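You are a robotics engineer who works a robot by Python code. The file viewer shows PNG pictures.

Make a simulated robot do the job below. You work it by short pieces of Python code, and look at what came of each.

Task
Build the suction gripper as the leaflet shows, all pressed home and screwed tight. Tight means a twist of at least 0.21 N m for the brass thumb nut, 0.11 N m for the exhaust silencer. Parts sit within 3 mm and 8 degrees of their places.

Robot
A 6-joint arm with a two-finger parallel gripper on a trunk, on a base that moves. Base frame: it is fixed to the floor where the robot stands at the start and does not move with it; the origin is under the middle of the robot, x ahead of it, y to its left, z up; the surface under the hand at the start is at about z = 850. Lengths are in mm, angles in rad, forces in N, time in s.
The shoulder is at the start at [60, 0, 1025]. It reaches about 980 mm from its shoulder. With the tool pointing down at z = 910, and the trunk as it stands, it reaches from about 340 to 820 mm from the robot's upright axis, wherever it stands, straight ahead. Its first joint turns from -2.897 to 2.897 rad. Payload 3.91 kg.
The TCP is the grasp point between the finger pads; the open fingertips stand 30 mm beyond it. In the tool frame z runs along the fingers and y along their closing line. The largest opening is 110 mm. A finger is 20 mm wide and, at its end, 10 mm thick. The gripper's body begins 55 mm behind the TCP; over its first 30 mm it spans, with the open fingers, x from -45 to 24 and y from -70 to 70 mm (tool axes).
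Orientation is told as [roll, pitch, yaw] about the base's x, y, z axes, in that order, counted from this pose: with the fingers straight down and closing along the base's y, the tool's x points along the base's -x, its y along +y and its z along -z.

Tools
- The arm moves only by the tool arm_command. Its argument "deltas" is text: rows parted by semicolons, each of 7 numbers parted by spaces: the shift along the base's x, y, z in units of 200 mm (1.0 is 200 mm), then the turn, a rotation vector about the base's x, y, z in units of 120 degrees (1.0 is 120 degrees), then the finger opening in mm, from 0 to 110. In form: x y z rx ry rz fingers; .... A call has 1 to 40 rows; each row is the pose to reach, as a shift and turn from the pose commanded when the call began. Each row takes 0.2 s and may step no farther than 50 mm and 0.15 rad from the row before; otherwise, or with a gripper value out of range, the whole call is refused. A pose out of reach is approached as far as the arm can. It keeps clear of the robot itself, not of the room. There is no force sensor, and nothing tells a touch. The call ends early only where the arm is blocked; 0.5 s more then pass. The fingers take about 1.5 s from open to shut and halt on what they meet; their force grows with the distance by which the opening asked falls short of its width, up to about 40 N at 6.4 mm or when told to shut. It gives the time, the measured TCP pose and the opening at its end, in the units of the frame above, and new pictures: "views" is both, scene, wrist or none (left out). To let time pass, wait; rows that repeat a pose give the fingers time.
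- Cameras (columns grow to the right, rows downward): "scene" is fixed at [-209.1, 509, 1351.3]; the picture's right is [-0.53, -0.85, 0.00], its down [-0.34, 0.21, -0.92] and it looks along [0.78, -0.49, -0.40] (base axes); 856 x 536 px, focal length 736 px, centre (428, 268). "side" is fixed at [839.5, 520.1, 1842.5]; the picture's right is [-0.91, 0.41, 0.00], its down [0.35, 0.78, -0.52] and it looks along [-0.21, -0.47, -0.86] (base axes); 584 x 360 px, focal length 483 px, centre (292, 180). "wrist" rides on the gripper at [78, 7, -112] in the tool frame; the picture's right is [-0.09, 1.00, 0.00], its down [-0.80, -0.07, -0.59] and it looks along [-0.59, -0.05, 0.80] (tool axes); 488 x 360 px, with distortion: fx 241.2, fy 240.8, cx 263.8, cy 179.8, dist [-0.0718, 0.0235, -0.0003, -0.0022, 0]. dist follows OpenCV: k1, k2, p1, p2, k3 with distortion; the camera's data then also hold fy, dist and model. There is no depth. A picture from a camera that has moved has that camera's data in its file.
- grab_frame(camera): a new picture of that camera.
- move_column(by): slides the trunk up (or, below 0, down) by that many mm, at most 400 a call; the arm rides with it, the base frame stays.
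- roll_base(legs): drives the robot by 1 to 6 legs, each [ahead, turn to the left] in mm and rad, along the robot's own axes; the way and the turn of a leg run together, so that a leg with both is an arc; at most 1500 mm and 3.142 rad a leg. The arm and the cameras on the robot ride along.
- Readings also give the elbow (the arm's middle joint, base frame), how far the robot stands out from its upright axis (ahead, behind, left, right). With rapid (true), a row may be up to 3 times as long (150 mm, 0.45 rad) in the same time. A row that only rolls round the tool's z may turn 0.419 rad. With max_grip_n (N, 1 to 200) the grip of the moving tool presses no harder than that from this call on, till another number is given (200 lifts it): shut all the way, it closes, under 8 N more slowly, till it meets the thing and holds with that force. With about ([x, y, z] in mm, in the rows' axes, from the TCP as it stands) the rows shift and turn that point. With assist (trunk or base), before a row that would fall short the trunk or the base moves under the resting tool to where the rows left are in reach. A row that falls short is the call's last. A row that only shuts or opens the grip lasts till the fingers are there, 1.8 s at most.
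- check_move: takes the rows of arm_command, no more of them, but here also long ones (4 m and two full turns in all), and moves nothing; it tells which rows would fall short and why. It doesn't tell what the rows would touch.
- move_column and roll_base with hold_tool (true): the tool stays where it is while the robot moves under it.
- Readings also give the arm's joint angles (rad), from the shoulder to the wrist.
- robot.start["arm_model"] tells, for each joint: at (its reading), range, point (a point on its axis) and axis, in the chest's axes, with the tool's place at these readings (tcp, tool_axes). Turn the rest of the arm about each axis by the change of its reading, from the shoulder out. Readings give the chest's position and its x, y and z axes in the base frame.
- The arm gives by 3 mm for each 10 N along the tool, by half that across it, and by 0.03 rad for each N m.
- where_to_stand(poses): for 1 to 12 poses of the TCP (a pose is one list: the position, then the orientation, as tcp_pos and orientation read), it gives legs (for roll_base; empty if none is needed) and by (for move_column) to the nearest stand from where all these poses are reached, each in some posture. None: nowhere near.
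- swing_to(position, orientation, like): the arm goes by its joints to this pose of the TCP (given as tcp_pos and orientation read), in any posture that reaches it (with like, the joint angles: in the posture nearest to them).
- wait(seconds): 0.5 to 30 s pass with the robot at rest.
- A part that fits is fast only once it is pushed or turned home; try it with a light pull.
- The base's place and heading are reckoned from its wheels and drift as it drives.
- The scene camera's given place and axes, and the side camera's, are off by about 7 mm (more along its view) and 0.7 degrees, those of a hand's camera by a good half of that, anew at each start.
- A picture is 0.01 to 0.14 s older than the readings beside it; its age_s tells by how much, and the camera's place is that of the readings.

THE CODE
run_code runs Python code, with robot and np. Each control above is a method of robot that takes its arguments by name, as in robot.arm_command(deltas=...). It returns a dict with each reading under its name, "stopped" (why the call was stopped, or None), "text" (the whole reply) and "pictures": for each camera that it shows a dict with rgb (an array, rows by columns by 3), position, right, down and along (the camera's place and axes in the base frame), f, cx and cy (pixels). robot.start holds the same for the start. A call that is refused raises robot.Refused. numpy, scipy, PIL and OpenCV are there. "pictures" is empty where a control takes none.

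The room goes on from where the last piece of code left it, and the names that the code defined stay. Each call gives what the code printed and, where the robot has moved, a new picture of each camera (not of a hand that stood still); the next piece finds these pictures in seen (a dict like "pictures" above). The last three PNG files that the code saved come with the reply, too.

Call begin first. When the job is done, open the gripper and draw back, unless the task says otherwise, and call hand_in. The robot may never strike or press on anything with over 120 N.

Request:
begin()

```text
The code runs in /workdir/runs/start0.
t: 0.0
tcp_pos: [422.3, 75.4, 1196.8]
orientation: [-0.001, 0.001, 0.001]
grip_width: 110.2
joint angles: [-0.204, -0.096, 0.0, 1.836, 0.0, 1.401, 0.204]
elbow: [58.0, 0.2, 1425.9]
trunk travel left (down, up): [-450.0, 160.0]
robot x, y, heading: [0.8, -1.2, 0.001]
stands out: [469.0, 260.0, 263.0, 263.0]
chest position: [-0.2, -0.2, 1024.4]
chest axes: [[1.0, 0.0, 0.0], [0.0, 1.0, 0.0], [0.0, 0.0, 1.0]]
at 0 s; pictures: scene, wrist, side
```

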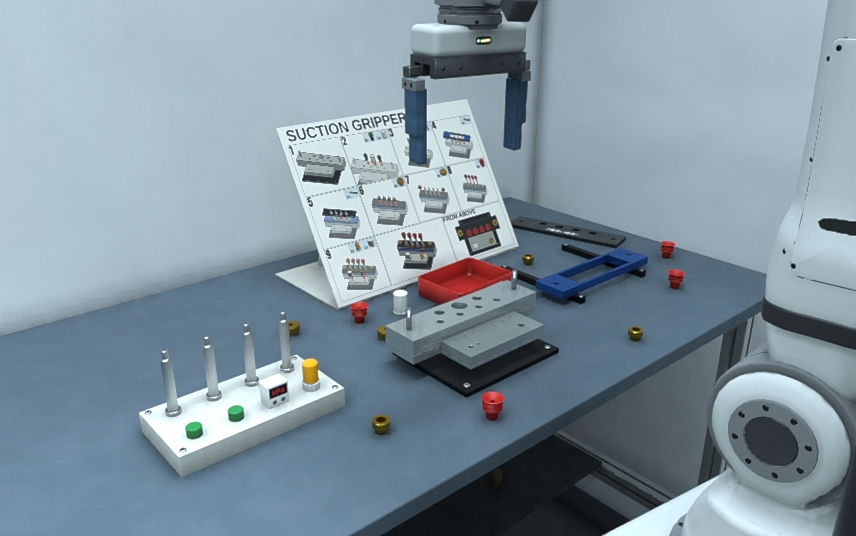

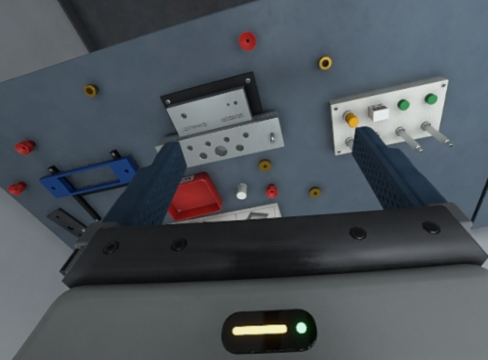

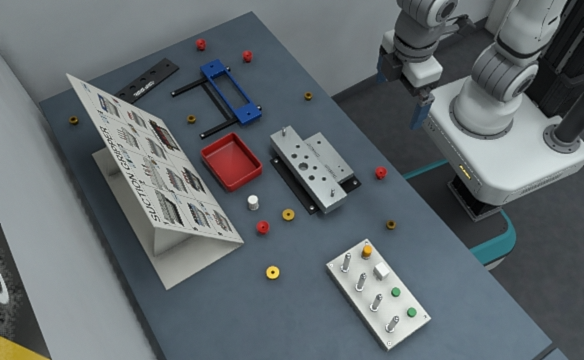

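```python
from PIL import Image
import cv2, json
print(robot.start.keys())
print(robot.start['text'])
print(robot.start['arm_model'])
for k,p in robot.start['pictures'].items():
    print(k,{a:(b if a!='rgb' else b.shape) for a,b in p.items()})
im=robot.start['pictures']['scene']['rgb']
Image.fromarray(im[85:315,265:530]).resize((265*5,230*5),Image.BICUBIC).save('a.png')
print(dir(robot))
```

```text
dict_keys(['stopped', 'text', 't', 'tcp_pos', 'orientation', 'grip_width', 'joint angles', 'elbow', 'trunk travel left (down, up)', 'robot x, y, heading', 'stands out', 'chest position', 'chest axes', 'pictures', 'arm_model'])
t: 0.0
tcp_pos: [422.3, 75.4, 1196.8]
orientation: [-0.001, 0.001, 0.001]
grip_width: 110.2
joint angles: [-0.204, -0.096, 0.0, 1.836, 0.0, 1.401, 0.204]
elbow: [58.0, 0.2, 1425.9]
trunk travel left (down, up): [-450.0, 160.0]
robot x, y, heading: [0.8, -1.2, 0.001]
stands out: [469.0, 260.0, 263.0, 263.0]
chest position: [-0.2, -0.2, 1024.4]
chest axes: [[1.0, 0.0, 0.0], [0.0, 1.0, 0.0], [0.0, 0.0, 1.0]]
{'at': [-0.2049, -0.09582, 0.0, 1.83556, 0.0, 1.40185, 0.2049], 'range': [[-2.86234, 2.86234], [-1.46608, 2.05949], [0.0, 0.0], [0.03491, 2.56563], [-2.86234, 2.86234], [-2.00713, 2.00713], [-3.00197, 3.00197]], 'point': [[60.0, 0.0, -159.8], [60.0, 0.0, 0.2], [48.7, -2.4, 119.6], [59.3, -0.2, 401.9], [179.8, 24.9, 419.3], [422.7, 75.4, 377.0], [422.7, 75.4, 307.0]], 'axis': [[0.0, 0.0, -1.0], [-0.2035, 0.9791, 0.0], [0.0, 0.0, 0.0], [-0.2035, 0.9791, 0.0], [0.9651, 0.2006, -0.1682], [-0.2035, 0.9791, 0.0], [0.0, 0.0, -1.0]], 'slides': [False, False, False, False, False, False, False], 'tcp': [422.7, 75.4, 172.0], 'tool_axes': [[-1.0, -0.0001, 0.0], [-0.0001, 1.0, 0.0], [0.0, 0.0, -1.0]]}
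scene {'position': array([-209.1,  509. , 1351.3]), 'right': array([-0.5287, -0.8488,  0.    ]), 'down': array([-0.336 ,  0.2093, -0.9183]), 'along': array([ 0.7795, -0.4855, -0.3959]), 'f': 736.3, 'cx': 428.0, 'cy': 268.0, 'age_s': 0.052, 'rgb': (536, 856, 3)}
wrist {'position': array([ 343.8,   82.6, 1308.3]), 'right': array([ 8.830e-02,  9.961e-01, -9.000e-04]), 'down': array([ 0.8009, -0.0705,  0.5945]), 'along': array([ 0.5921, -0.0533, -0.804 ]), 'f': 241.2, 'cx': 263.8, 'cy': 179.8, 'fy': 240.8, 'dist': array([-0.0718,  0.0235, -0.0003, -0.0022,  0.    ]), 'model': 'radial', 'age_s': 0.02, 'rgb': (360, 488, 3)}
side {'position': array([ 839.5,  520.1, 1842.5]), 'right': array([-0.9124,  0.4093,  0.    ]), 'down': array([ 0.3502,  0.7808, -0.5174]), 'along': array([-0.2118, -0.4721, -0.8557]), 'f': 482.6, 'cx': 292.0, 'cy': 180.0, 'age_s': 0.039, 'rgb': (360, 584, 3)}
['Refused', '__class__', '__delattr__', '__dict__', '__dir__', '__doc__', '__eq__', '__firstlineno__', '__format__', '__ge__', '__getattr__', '__getattribute__', '__getstate__', '__gt__', '__hash__', '__init__', '__init_subclass__', '__le__', '__lt__', '__module__', '__ne__', '__new__', '__reduce__', '__reduce_ex__', '__repr__', '__setattr__', '__sizeof__', '__static_attributes__', '__str__', '__subclasshook__', '__weakref__', '_answer', '_n', 'start']
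at 0 s; pictures: a.png
```

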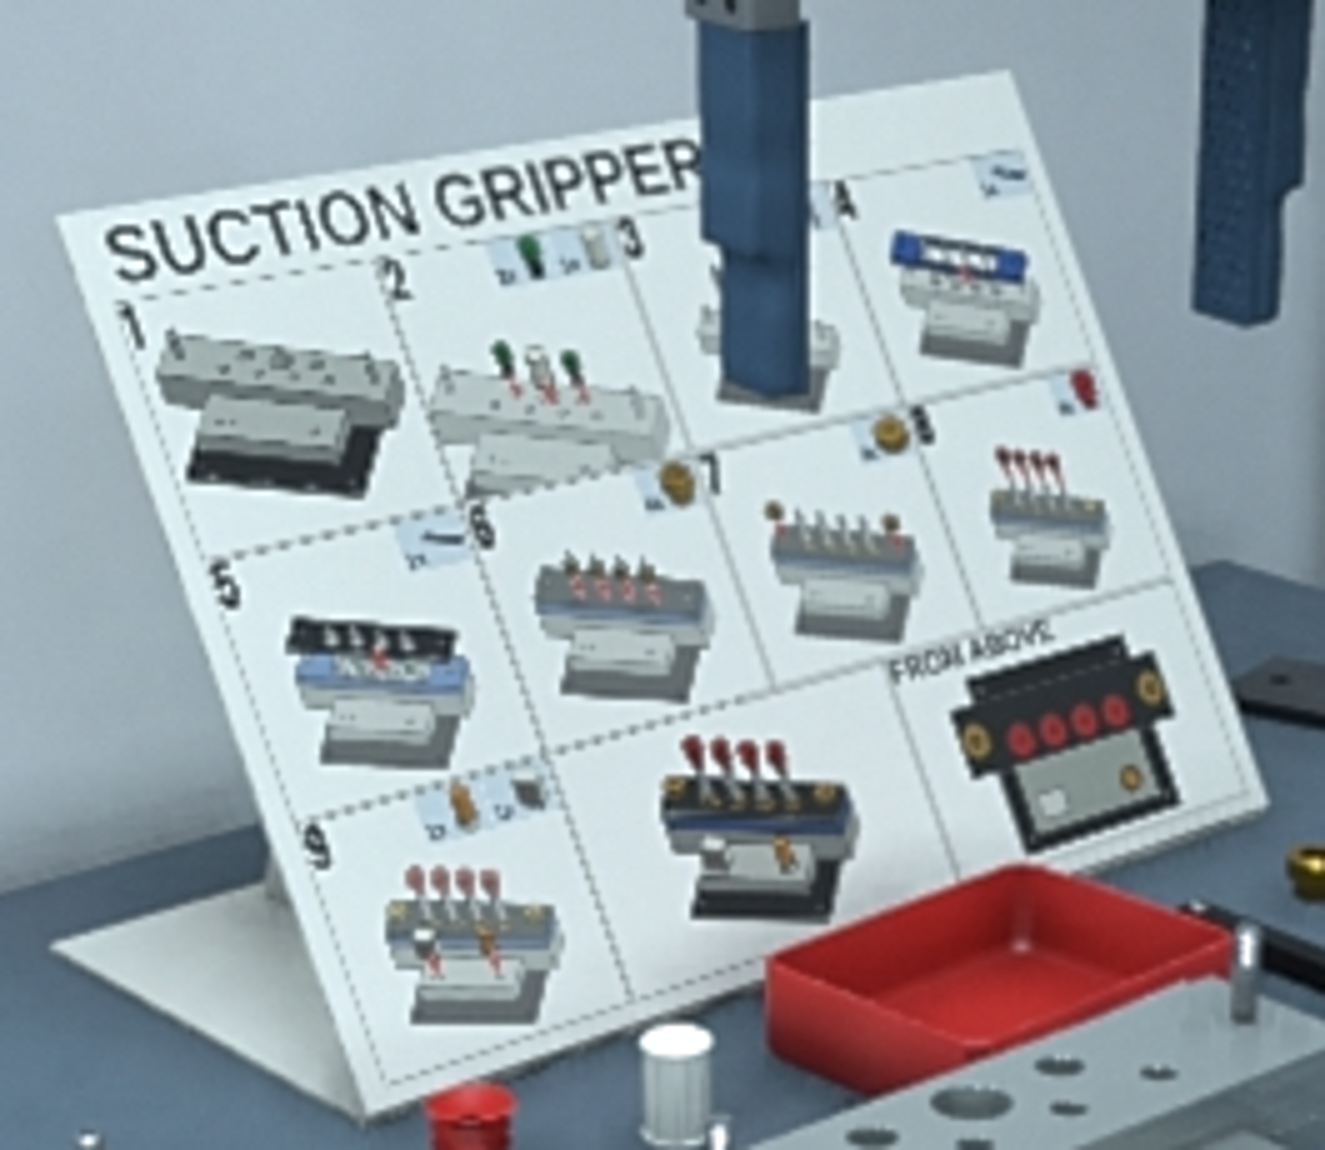

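```python
src = r'''
import numpy as np, cv2, time
from PIL import Image, ImageDraw
from scipy.spatial.transform import Rotation as Rot
R0=np.diag([-1.,1,-1])
def Rof(o): return Rot.from_euler('xyz',o).as_matrix()@R0
def oof(R): return Rot.from_matrix(R@R0.T).as_euler('xyz')
def Kof(p):
    return np.array([[p['f'],0,p['cx']],[0,p.get('fy',p['f']),p['cy']],[0,0,1.]]), np.array(p.get('dist',np.zeros(5)),float)
def camR(p):
    M=np.array([p['right'],p['down'],p['along']],float)
    u,s,vt=np.linalg.svd(M); return u@vt
def ray(p,uv):
    K,d=Kof(p)
    n=cv2.undistortPointsIter(np.array(uv,float).reshape(-1,1,2),K,d,None,None,(3,50,1e-9)).reshape(-1,2)
    v=np.c_[n,np.ones(len(n))]@camR(p)
    v/=np.linalg.norm(v,axis=1)[:,None]
    return v[0] if np.ndim(uv)==1 else v
def onz(p,uv,z):
    v=ray(p,uv); o=np.array(p['position'],float)
    if v.ndim==1: return o+v*(z-o[2])/v[2]
    return o+v*((z-o[2])/v[:,2])[:,None]
def proj(p,X):
    K,d=Kof(p); X=np.array(X,float)
    c=(X.reshape(-1,3)-p['position'])@camR(p).T
    uv=cv2.projectPoints(c,np.zeros(3),np.zeros(3),K,d)[0].reshape(-1,2)
    return uv[0] if X.ndim==1 else uv
def tri(obs):
    A=np.zeros((3,3));b=np.zeros(3);L=[]
    for p,uv in obs:
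        v=ray(p,uv);P=np.eye(3)-np.outer(v,v);A+=P;b+=P@p['position'];L.append((P,p['position']))
    X=np.linalg.solve(A,b)
    return X,[round(float(np.linalg.norm(P@(X-o))),2) for P,o in L]
def crop(p,box,s,name=None,grid=0):
    im=p['rgb'] if isinstance(p,dict) else p
    x0,y0,x1,y1=[int(round(b)) for b in box]
    I=Image.fromarray(np.ascontiguousarray(im)).crop((x0,y0,x1,y1)).resize((int((x1-x0)*s),int((y1-y0)*s)),Image.BICUBIC)
    if grid:
        D=ImageDraw.Draw(I)
        for x in range((x0//grid+1)*grid,x1,grid):
            D.line([((x-x0+.5)*s,0),((x-x0+.5)*s,8)],fill=(255,255,0));D.text(((x-x0+.5)*s+2,8),str(x),fill=(255,255,0))
        for y in range((y0//grid+1)*grid,y1,grid):
            D.line([(0,(y-y0+.5)*s),(8,(y-y0+.5)*s)],fill=(255,255,0));D.text((10,(y-y0+.5)*s-5),str(y),fill=(255,255,0))
    if name: I.save(name)
    return I
'''
open('h1.py','w').write(src); exec(src)
np.set_printoptions(precision=2,suppress=True,linewidth=150)
P0=robot.start['pictures']
sc,sd,wr=P0['scene'],P0['side'],P0['wrist']
for n,a,b in [('leaf TL',(277,100),(156,227)),('leaf TR',(467,99),(66,73)),('leaf BL',(338,308),(243,242)),('cup',(492,396),(381,171)),('nut',(381,420),(391,223)),('sil',(400,293),(253,199)),('stud1',(408,311),(333,189)),('stud2',(514,271),(284,128))]:
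    print(n,*tri([(sc,a),(sd,b)]))
print(onz(sc,(519,247),850))
crop(sd,(30,0,450,360),3.5,'a.png',20)
crop(sc,(120,200,700,490),2.6,'b.png',20)
```

```text
leaf TL [ 899.63  106.74 1132.39] [11.27, 11.27]
leaf TR [ 980.58 -325.43 1088.25] [4.38, 4.38]
leaf BL [758.96  70.81 830.1 ] [4.15, 4.15]
cup [390.45  43.28 858.38] [1.34, 1.34]
nut [433.96 170.83 845.87] [2.67, 2.67]
sil [700.9   -8.97 859.35] [3.0, 3.0]
stud1 [538.51  71.57 918.24] [2.76, 2.76]
stud2 [ 569.63 -127.87  917.93] [2.32, 2.32]
[ 772.27 -299.7   850.  ]
at 0 s; pictures: a.png, b.png
```

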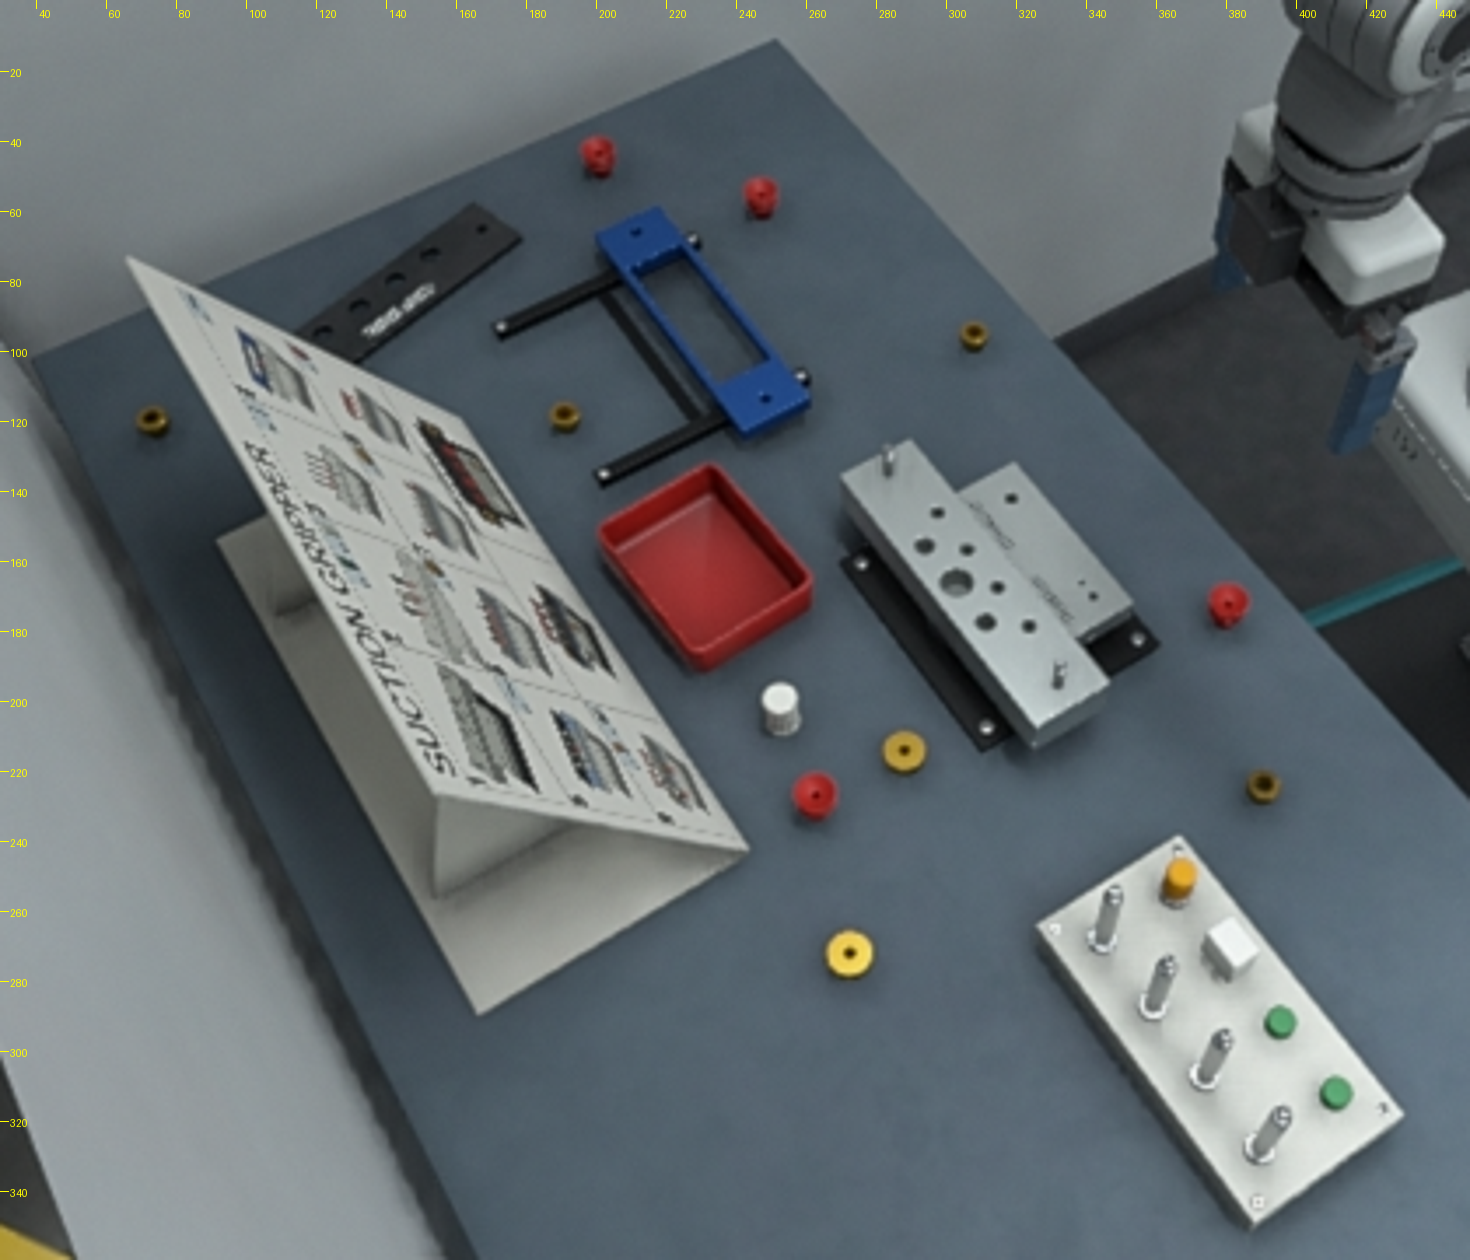

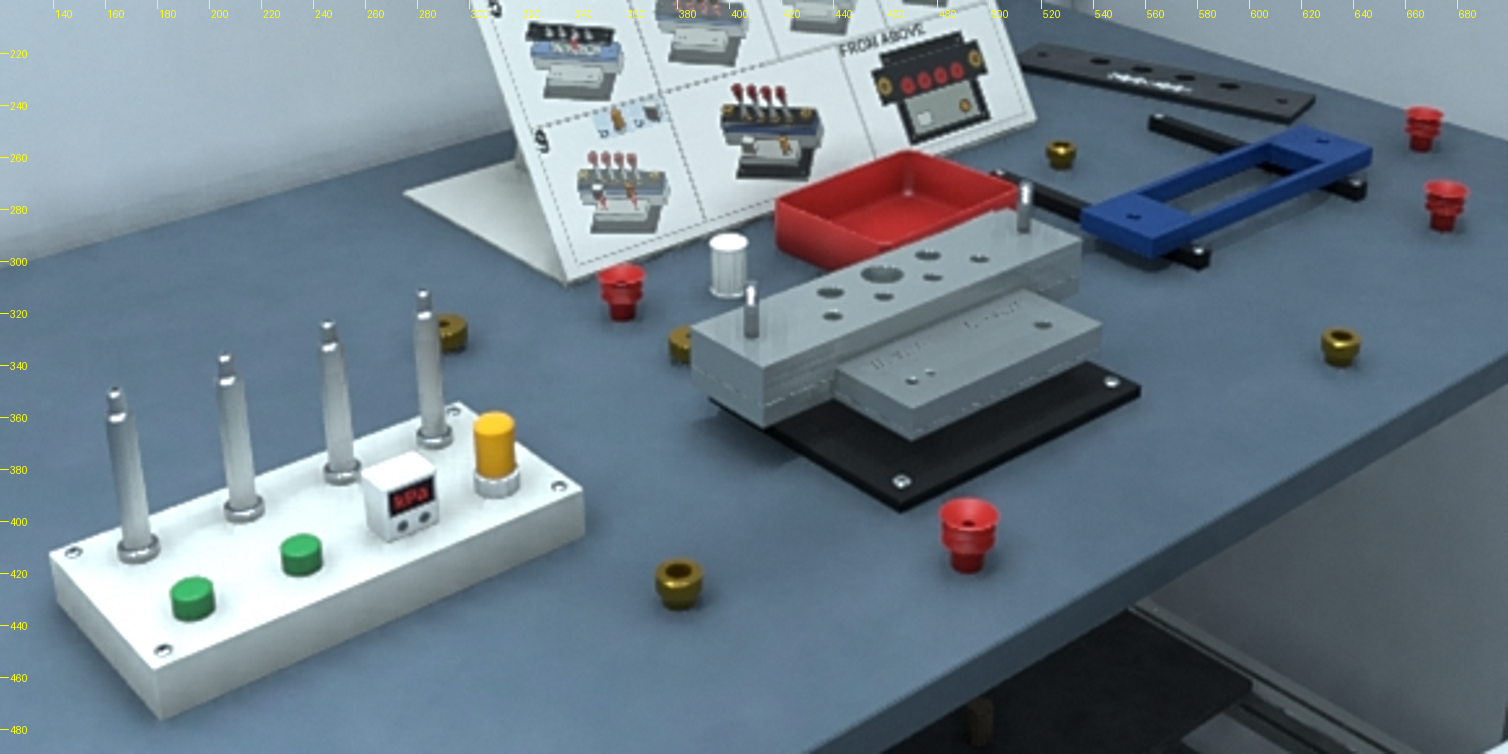

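```python
src2 = r'''
class S: pass
st=S(); st.p=np.array([422.7,75.4,1196.8]); st.R=Rof([0,0,0]); st.g=110.; st.last=robot.start
def rows_for(way,step=45,astep=0.13):
    # way: list of (pos,R,grip)
    rows=[];p0,R0_=st.p,st.R;pp,RR=st.p,st.R
    for w in way:
        p,R,g=w[:3]; s=w[3] if len(w)>3 else step
        p=np.array(p,float)
        rv=Rot.from_matrix(R@RR.T).as_rotvec()
        loc=RR.T@rv
        a=astep
        if np.linalg.norm(p-pp)<1e-6 and np.hypot(loc[0],loc[1])<1e-5: a=max(astep,st.roll)
        n=max(1,int(np.ceil(max(np.linalg.norm(p-pp)/s,np.linalg.norm(rv)/a)-1e-9)))
        for i in range(1,n+1):
            q=pp+(p-pp)*i/n; Q=Rot.from_rotvec(rv*i/n).as_matrix()@RR
            rows.append((q,Q,g))
        pp,RR=p,R
    return rows
st.roll=0.13
def fmt(rows):
    out=[]
    for q,Q,g in rows:
        d=(q-st.p)/200; r=Rot.from_matrix(Q@st.R.T).as_rotvec()/(2*np.pi/3)
        out.append(' '.join('%.6f'%v for v in list(d)+list(r))+' %.2f'%g)
    return '; '.join(out)
def report(r,tag=''):
    e=np.array(r['tcp_pos'])-st.p
    er=Rot.from_matrix(Rof(r['orientation'])@st.R.T).as_rotvec()
    print(tag,'t',r['t'],'tcp',r['tcp_pos'],'o',r['orientation'],'g',r['grip_width'],'err',e.round(1),'rerr',(er*1000).round(0),'STOP:'+str(r['stopped']) if r['stopped'] else '')
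def run(way,views='none',step=45,astep=0.13,quiet=False,**kw):
    rows=rows_for(way,step,astep)
    while rows:
        n=min(40,len(rows))
        while n>1 and max(np.linalg.norm(Rot.from_matrix(Q@st.R.T).as_rotvec()) for _,Q,_ in rows[:n])>2.9: n-=1
        # keep the turn of one call under pi
        tot=0;RR=st.R
        for i in range(n):
            tot+=np.linalg.norm(Rot.from_matrix(rows[i][1]@RR.T).as_rotvec());RR=rows[i][1]
            if tot>3.0: n=max(1,i);break
        ch,rows=rows[:n],rows[n:]
        r=robot.arm_command(deltas=fmt(ch),views=(views if not rows else 'none'),**kw)
        st.p,st.R,st.g=ch[-1][0].copy(),ch[-1][1].copy(),ch[-1][2]; st.last=r
        if r['stopped']:
            report(r,'!!'); print(r['text']); sync(r); raise RuntimeError('stopped: '+str(r['stopped']))
    if not quiet: report(r)
    return r
def sync(r=None):
    r=r or st.last
    st.p=np.array(r['tcp_pos'],float); st.R=Rof(r['orientation'])
def go(p=None,R=None,g=None,**kw):
    return run([(st.p if p is None else p, st.R if R is None else R, st.g if g is None else g)],**kw)
def rel(d,**kw): return go(st.p+np.array(d,float),**kw)
def grip(g,**kw): return run([(st.p,st.R,g)],**kw)
def Y(a): return Rof([0,0,np.radians(a)])
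def check(way):
    r=robot.check_move(deltas=fmt([(np.array(w[0],float),w[1],w[2]) for w in way])); print(r['text']); return r
LOG=[]
def snap(cam='wrist',tag=''):
    r=robot.grab_frame(camera=cam); p=dict(r['pictures'][cam])
    p['tcp']=np.array(r.get('tcp_pos',st.last['tcp_pos']),float); p['Rt']=Rof(r.get('orientation',st.last['orientation'])); p['tag']=tag; p['cam']=cam;p['id']=len(LOG);p['g']=st.last['grip_width']
    LOG.append(p); return p
'''
open('h2.py','w').write(src2); exec(src2)
r=robot.grab_frame(camera='wrist'); print(r.keys(), r['text'])
Rl=Rof([0,np.radians(-40),np.radians(8)])
print(Rl)
check([([620,-130,1130],Rl,110)])
```

```text
dict_keys(['stopped', 'text', 'taken', 'pictures']) taken
[[-0.76 -0.14  0.64]
 [-0.11  0.99  0.09]
 [-0.64 -0.   -0.77]]
every row is in reach
at 0 s; pictures: scene, wrist, side
```

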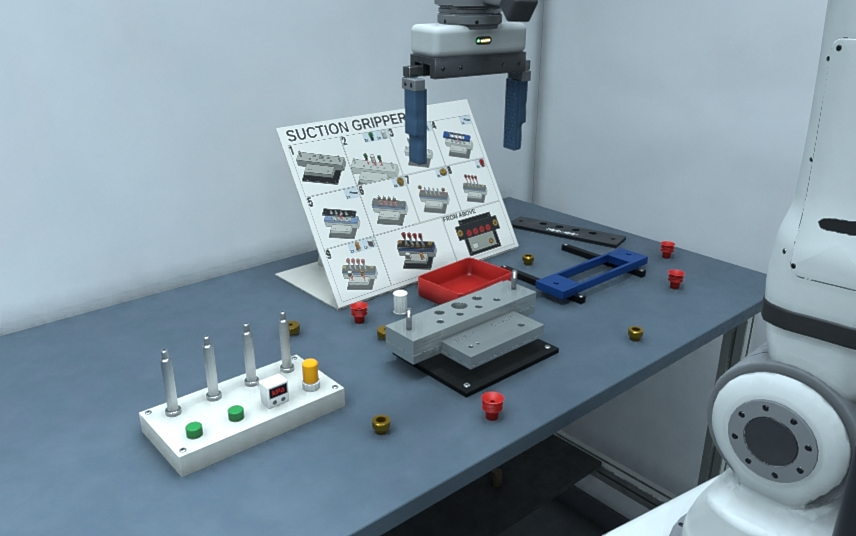

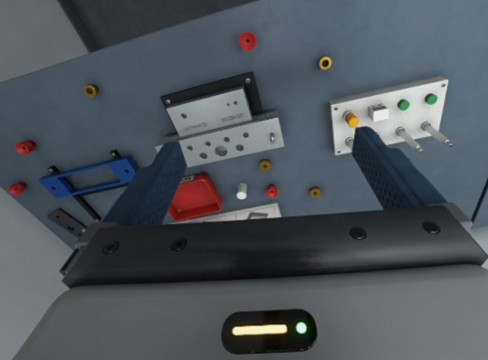

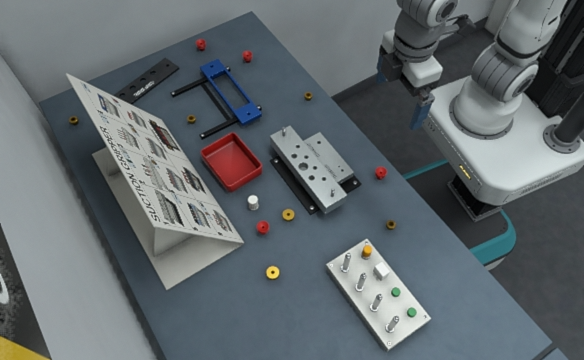

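```python
r=go([670,-140,1080],Rl)
p=snap(); L0=p
Image.fromarray(p['rgb'][::-1,::-1]).crop((0,130,488,360)).resize((488*3,230*3),Image.BICUBIC).save('a.png')
print(r['text'])
```

```text
t 2.1 tcp [671.3, -138.8, 1082.1] o [-0.002, -0.694, 0.142] g 110.2 err [1.3 1.2 2.1] rerr [-2.  4.  1.] 
t: 2.1
tcp_pos: [671.3, -138.8, 1082.1]
orientation: [-0.002, -0.694, 0.142]
grip_width: 110.2
joint angles: [0.316, 0.335, 0.0, 1.758, 0.639, 0.494, -0.941]
elbow: [219.2, -55.2, 1391.1]
joints allow a turn about the tool's z of: [3.84, -2.094]
trunk travel left (down, up): [-450.0, 160.0]
robot x, y, heading: [0.8, -1.2, 0.001]
stands out: [707.0, 260.0, 263.0, 263.0]
chest position: [-0.4, -0.0, 1024.5]
chest axes: [[1.0, 0.0, 0.0002], [0.0, 1.0, -0.0003], [-0.0002, 0.0003, 1.0]]
at 2 s; pictures: scene, wrist, side, a.png
```

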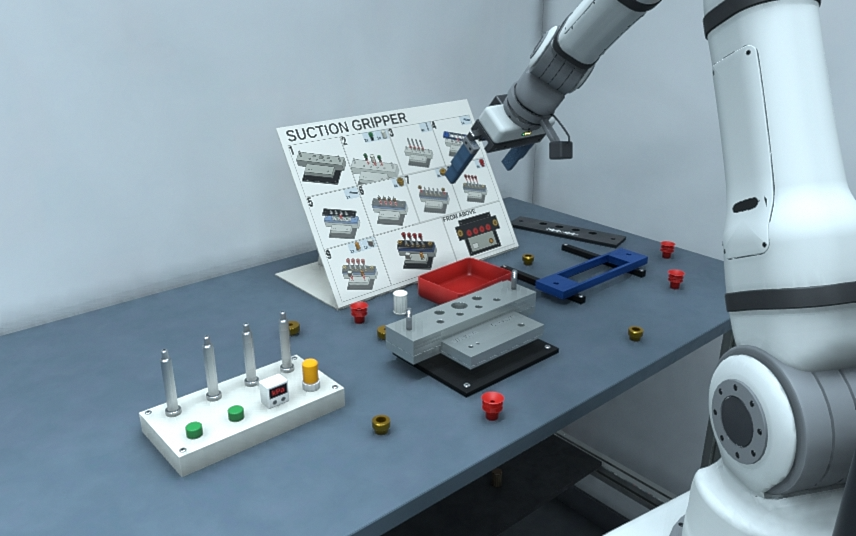

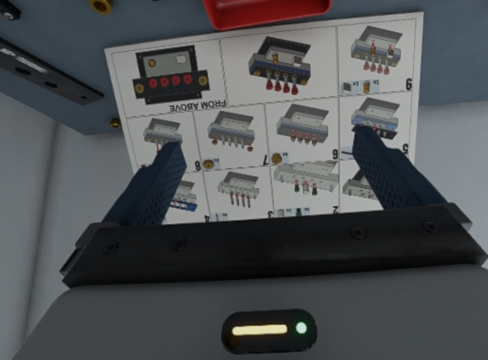

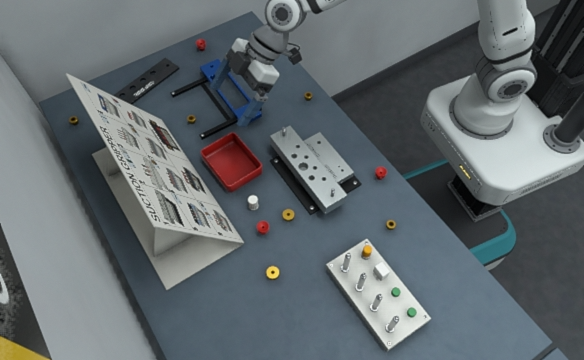

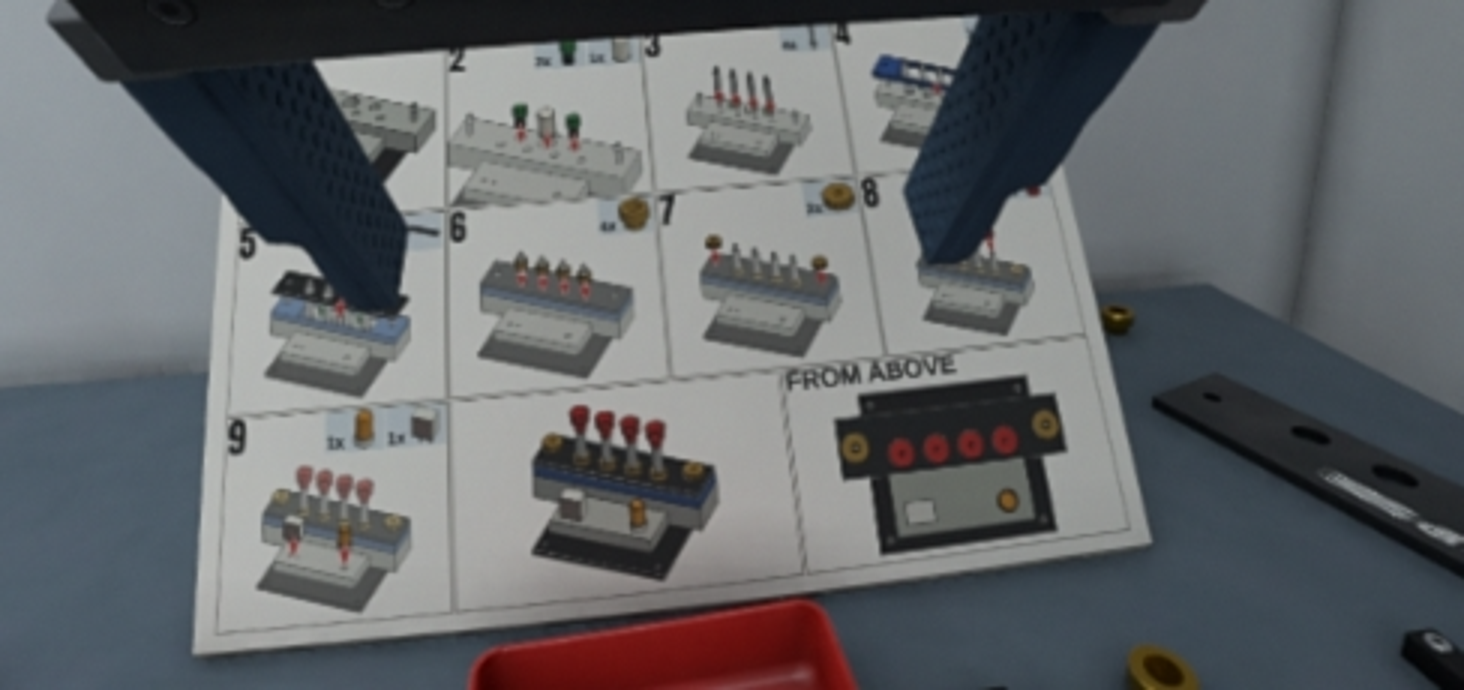

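```python
print(tri([(L0,(423,12)),(sc,(338,308)),(sd,(243,242))]))
print(tri([(L0,(104,48)),(sc,(519,247))]))
r=go([670,-100,1190],Rl)
L1=snap()
crop(L1,(0,0,488,240),3,'a.png',20); crop(L0,(0,0,488,240),3,'b.png',20)
```

```text
(array([755.75,  78.89, 842.45]), [9.38, 10.52, 7.32])
(array([ 868.22, -372.55,  804.04]), [5.0, 5.0])
 t 3.3 tcp [669.3, -98.6, 1191.8] o [-0.004, -0.694, 0.142] g 110.2 err [-0.7  1.4  1.8] rerr [-4.  4. -0.]
at 3 s; pictures: scene, wrist, side, a.png, b.png
```

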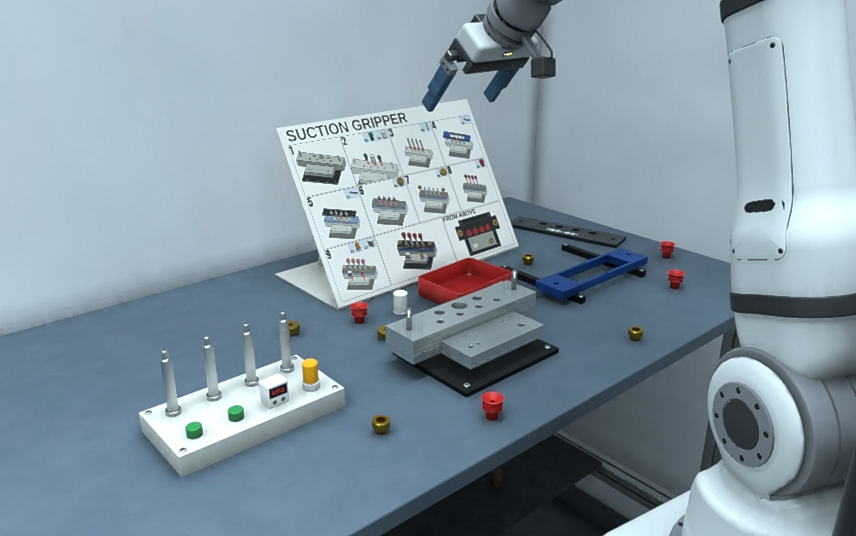

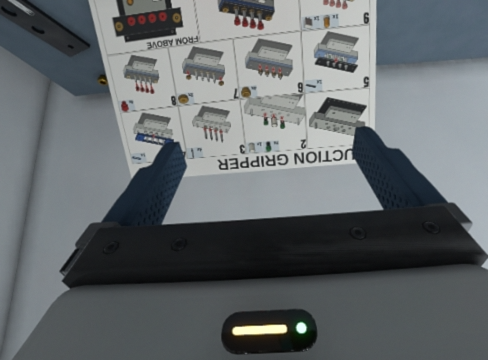

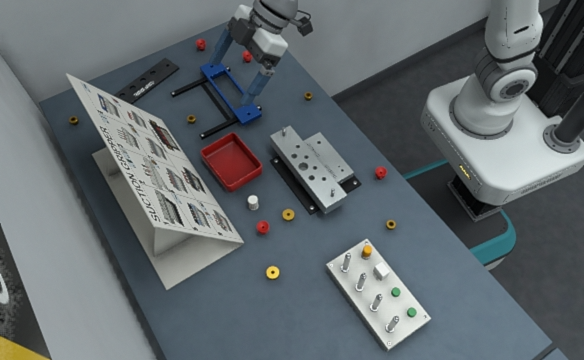

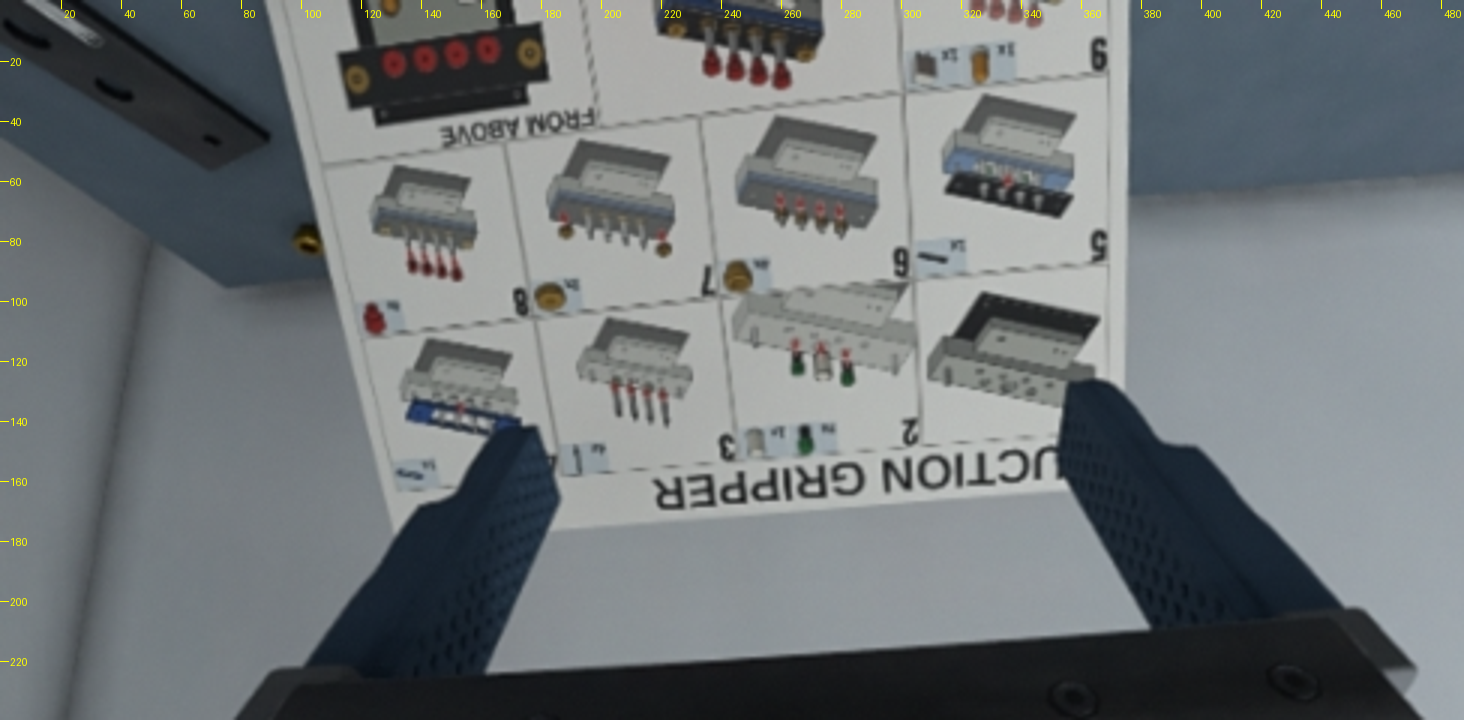

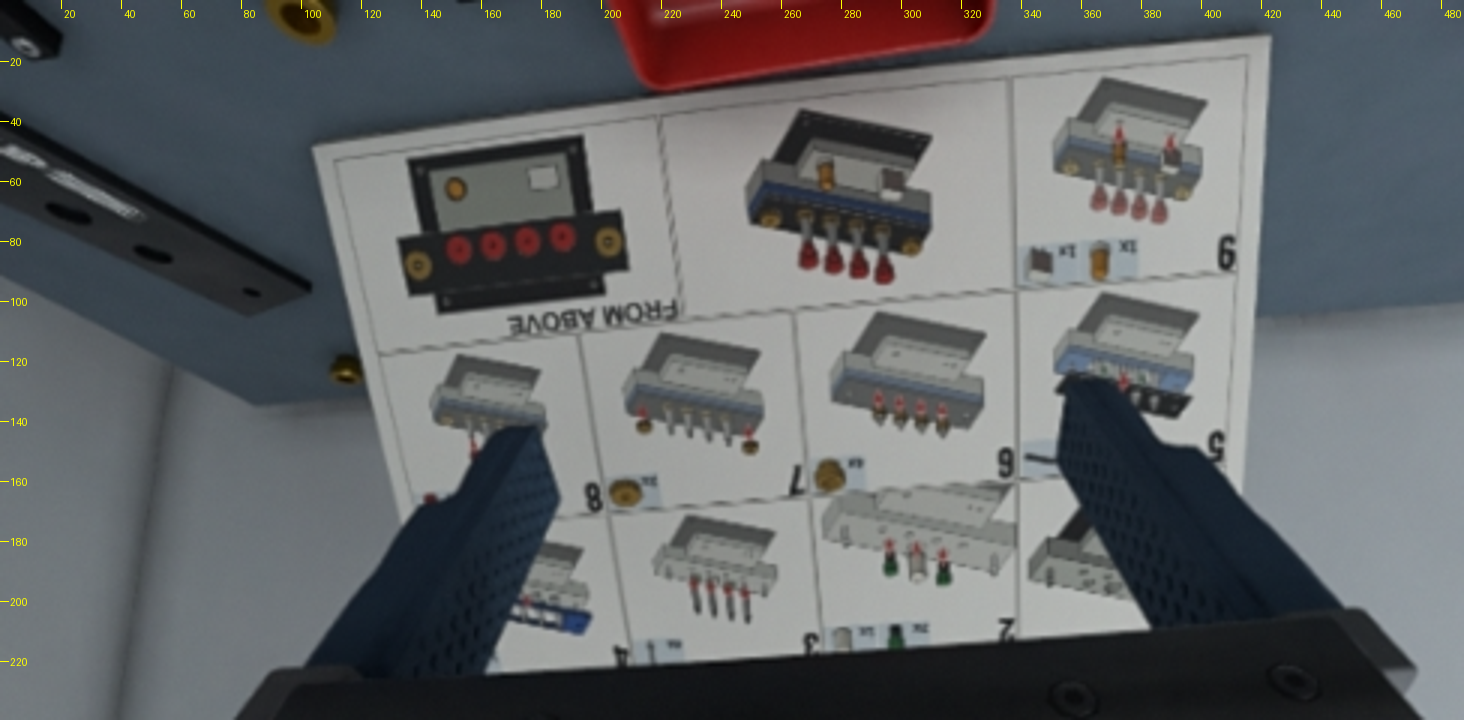

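```python
pairs={'a':((338,96.5),(300.5,31)),'b':((125.5,117.5),(107,54)),'c':((338.5,160),(303.5,93)),'d':((202,171),(177.5,106)),'e':((269,166),(238.5,99)),'f':((412,90),(368.5,24))}
Xs={}
for k,(a,b) in pairs.items():
    X,e=tri([(L0,a),(L1,b)]);Xs[k]=X;print(k,X,e)
A=np.array(list(Xs.values()));c=A.mean(0);n=np.linalg.svd(A-c)[2][2];n*=-np.sign(n[0]);print(c,n)
def onplane(p,uv,c,n):
    v=ray(p,uv);o=p['position'];return o+v*((c-o)@n)/(v@n)
for nm,p,uv in [('BL',L0,(423,12)),('BR',L0,(104,48)),('TR',L1,(131,177))]: print(nm,onplane(p,uv,c,n))
```

```text
a [815.26 -20.2  936.95] [0.47, 0.47]
b [ 856.13 -314.    940.98] [0.29, 0.29]
c [ 859.3   -13.49 1012.62] [0.39, 0.39]
d [ 891.26 -212.24 1013.4 ] [0.02, 0.02]
e [ 871.05 -113.76 1015.12] [0.01, 0.01]
f [798.2   77.36 936.71] [0.2, 0.2]
[848.53 -99.39 975.96] [-0.84 -0.12  0.52]
BL [750.25  77.43 858.  ]
BR [ 810.99 -329.21  862.47]
TR [ 961.57 -309.2  1110.15]
at 3 s; pictures: none, as the robot has not moved
```

```python
LB=onplane(L0,(423,12),c,n); lu=np.cross([0,0,1],n); lu/=np.linalg.norm(lu); lv=np.cross(n,lu); print(lu,lv)
Ln=n.copy()
Rl2=Rof([0,np.radians(-48),np.radians(8)])
def leafpose(u,v,clear=32,R=Rl2,px=(264,75)):
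    T=LB+lu*u+lv*v
    # camera ray in the tool frame
    d=R@(L0['Rt'].T@ray(L0,px)); cam_t=np.array([78,7,-112.])
    for D in np.arange(120,400,1.):
        tcp=T-d*D-R@cam_t
        if min((tcp+R@np.array([x,y,30])-LB)@Ln for x in(-10,10) for y in (-65,65))>=clear: return tcp
def rectify(p,u0,v0,u1,v1,s):
    U,V=np.meshgrid(np.arange(u0,u1,1/s),np.arange(v1,v0,-1/s))
    X=LB+U[...,None]*lu+V[...,None]*lv
    uv=proj(p,X.reshape(-1,3)).reshape(U.shape+(2,)).astype(np.float32)
    return cv2.remap(p['rgb'],uv[...,0],uv[...,1],cv2.INTER_CUBIC)
for u,v in [(105,215),(300,215),(105,130),(300,130),(105,50),(300,50)]:
    t=leafpose(u,v);print(t); check([(t,Rl2,110)])
```

```text
[ 0.14 -0.99  0.  ] [0.52 0.07 0.85]
[ 848.68  -18.32 1116.36]
every row is in reach
[ 876.2  -211.37 1116.36]
every row is in reach
[ 804.69  -24.59 1043.9 ]
every row is in reach
[ 832.21 -217.64 1043.9 ]
every row is in reach
[763.28 -30.49 975.7 ]
every row is in reach
[ 790.8  -223.54  975.7 ]
every row is in reach
at 3 s; pictures: scene, wrist, side
```

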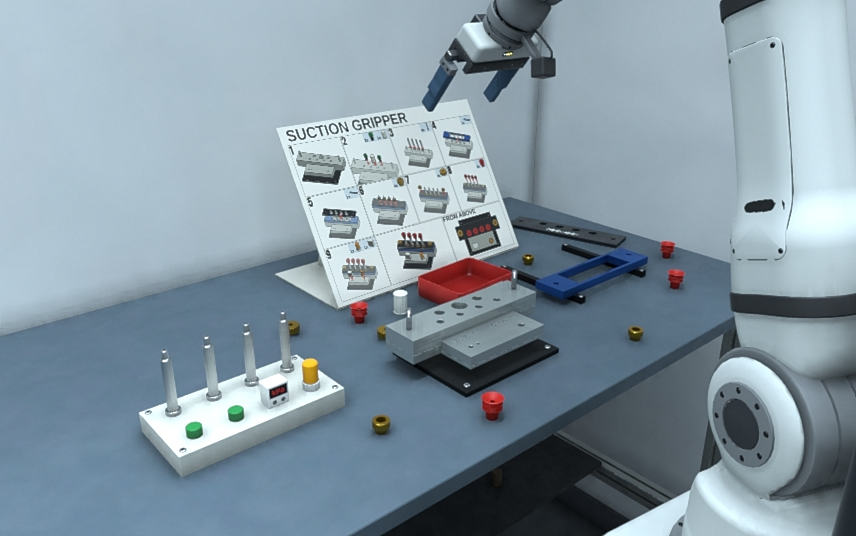

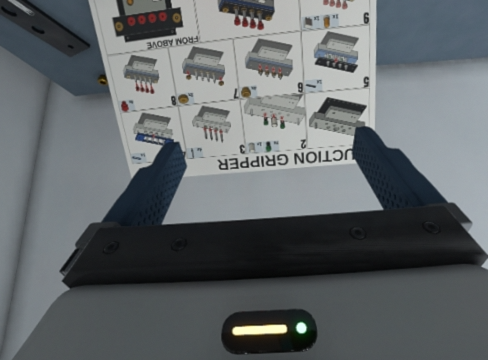

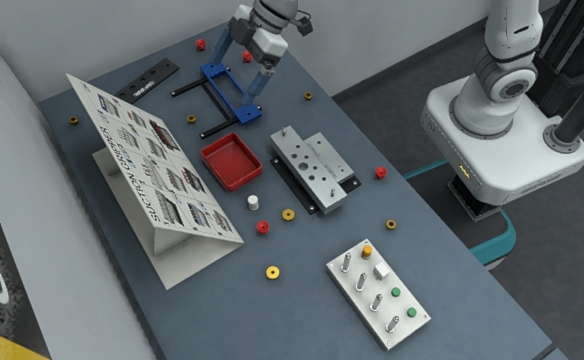

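```python
LP={}
def leafshot(u,v):
    t=leafpose(u,v); go(t,Rl2,step=30)
    ps=[snap() for i in range(3)]
    p=dict(ps[0]); p['rgb']=np.mean([q['rgb'] for q in ps],0).astype(np.uint8); LP[(u,v)]=p
    return rectify(p,u-105,v-55,u+110,v+55,7)
go(leafpose(105,215)+Ln*60,Rl2)
Image.fromarray(leafshot(105,215)).save('a.png')
Image.fromarray(leafshot(300,215)).save('b.png')
```

```text
t 4.7 tcp [797.6, -25.5, 1149.6] o [0.001, -0.838, 0.137] g 110.2 err [-0.4  0.   1.9] rerr [ 1. -0. -2.] 
 t 5.6 tcp [847.0, -16.9, 1114.7] o [0.002, -0.835, 0.139] g 110.2 err [-1.7  1.4 -1.7] rerr [1. 3. 1.] 
 t 7.4 tcp [880.0, -208.5, 1116.7] o [0.001, -0.838, 0.139] g 110.2 err [3.8 2.9 0.3] rerr [ 1. -0.  0.]
at 7 s; pictures: scene, wrist, side, a.png, b.png
```

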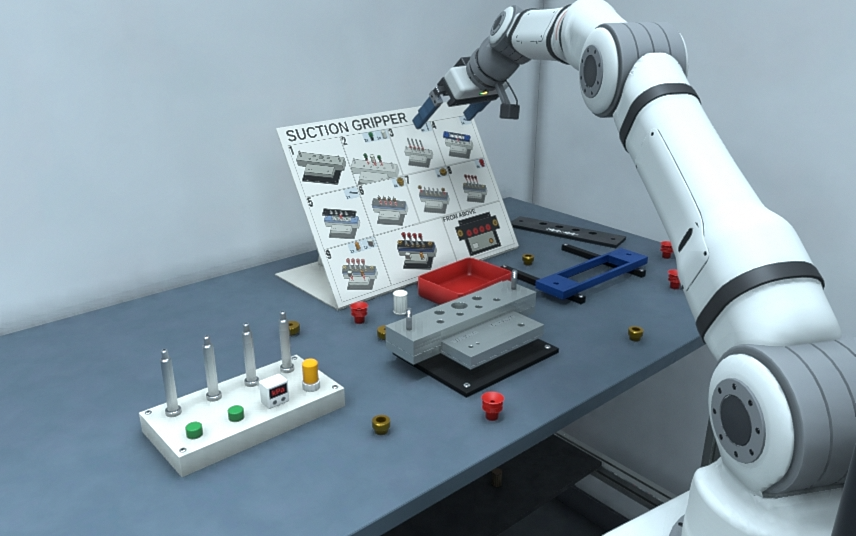

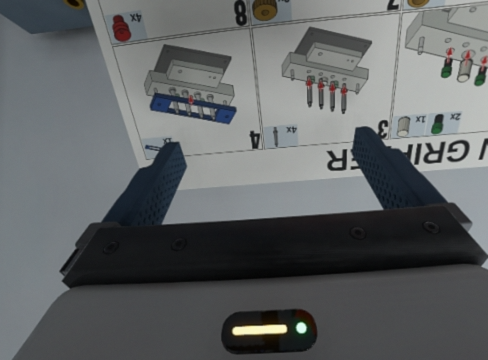

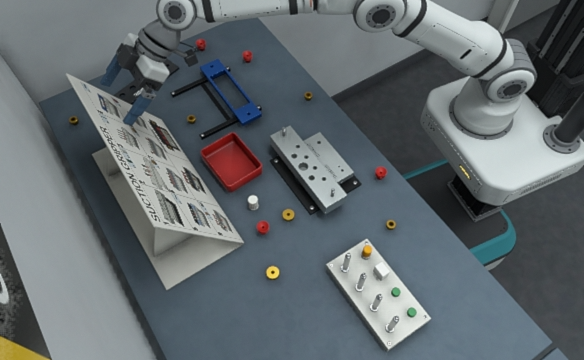

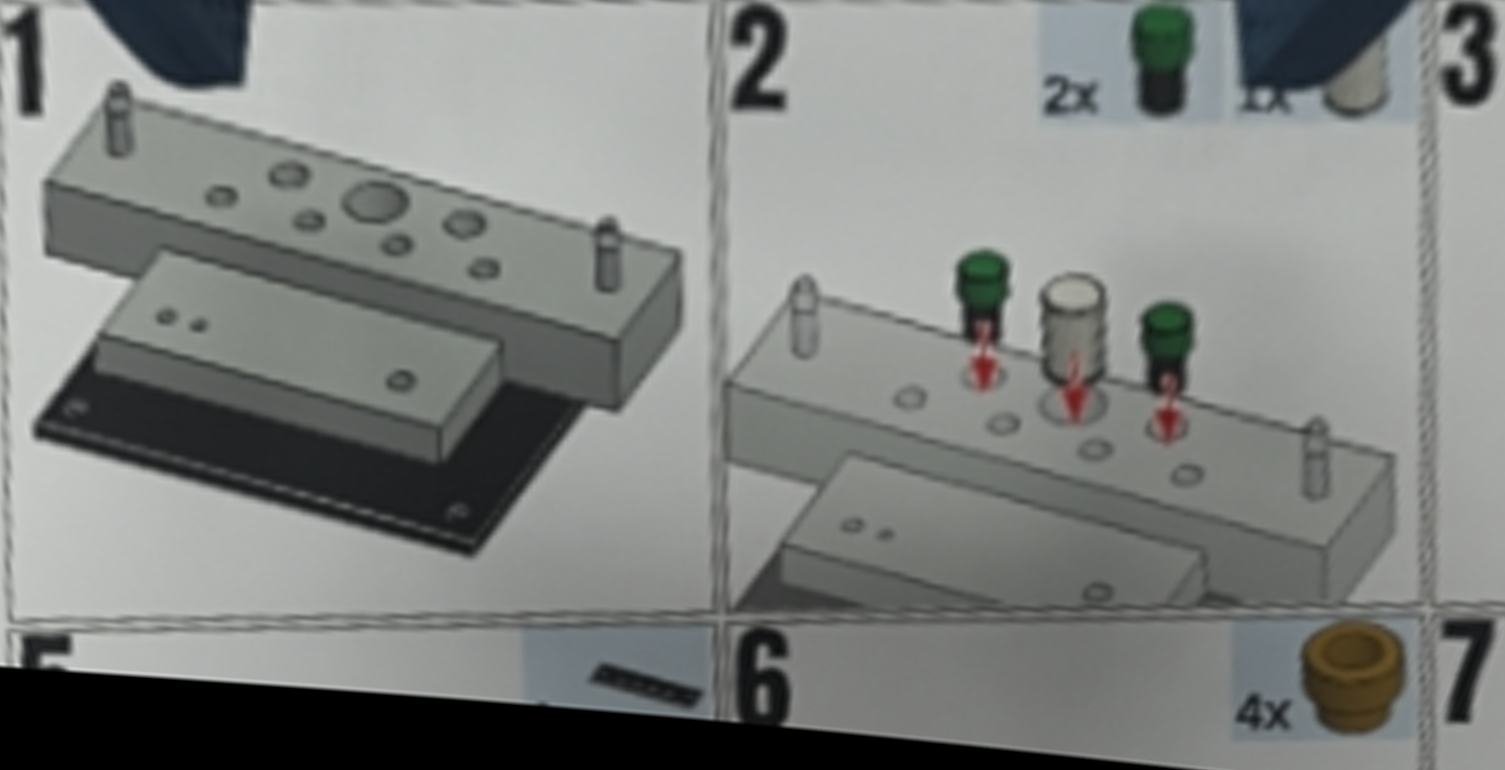

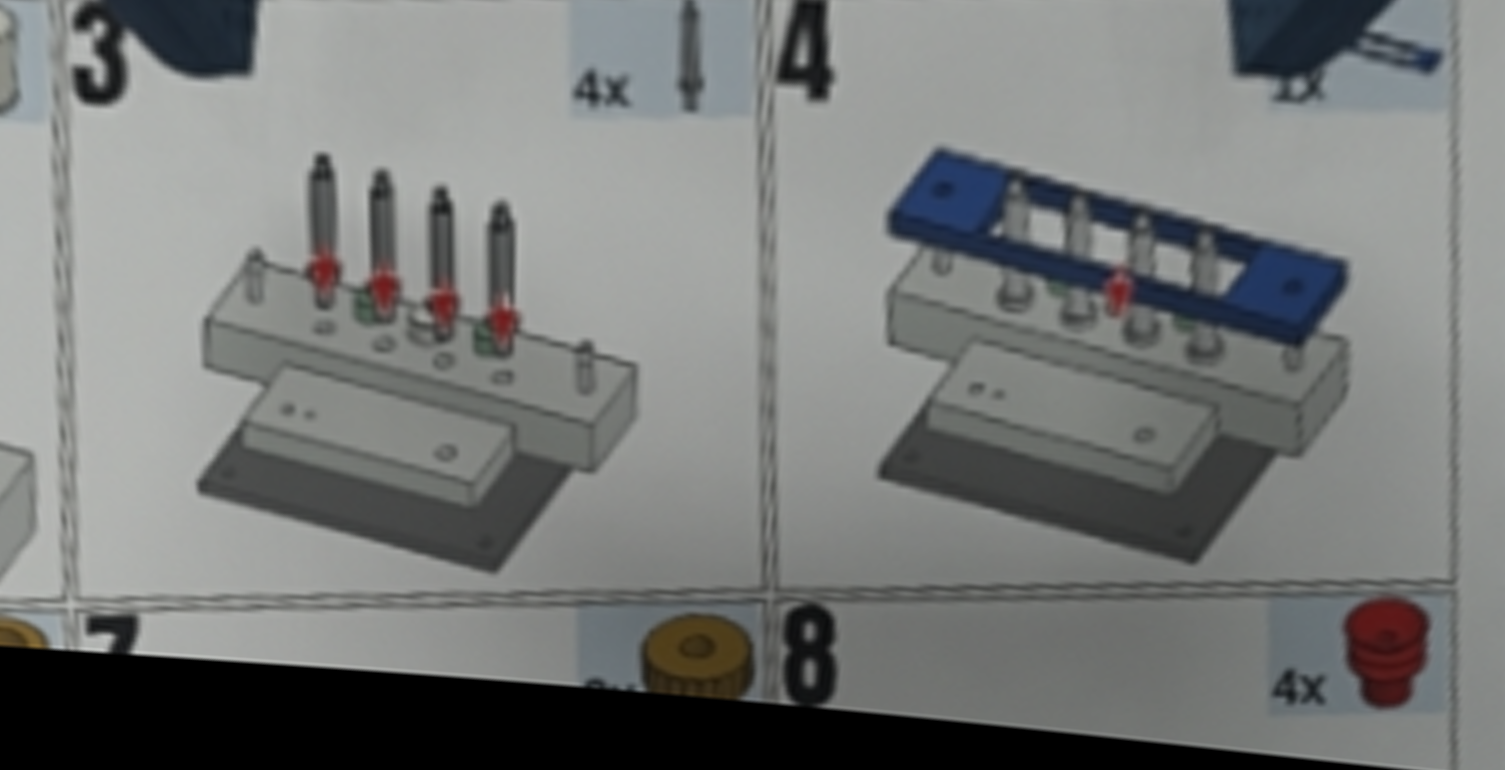

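```python
Image.fromarray(leafshot(300,135)).save('b.png')
Image.fromarray(leafshot(105,135)).save('a.png')
```

```text
t 8.6 tcp [837.5, -215.5, 1048.6] o [0.003, -0.84, 0.138] g 110.2 err [2.7 1.8 0.4] rerr [ 2. -2.  1.] 
 t 10.5 tcp [808.1, -24.2, 1048.0] o [0.001, -0.836, 0.139] g 110.2 err [ 0.8  0.  -0.2] rerr [0. 2. 0.]
at 10 s; pictures: scene, wrist, side, b.png, a.png
```

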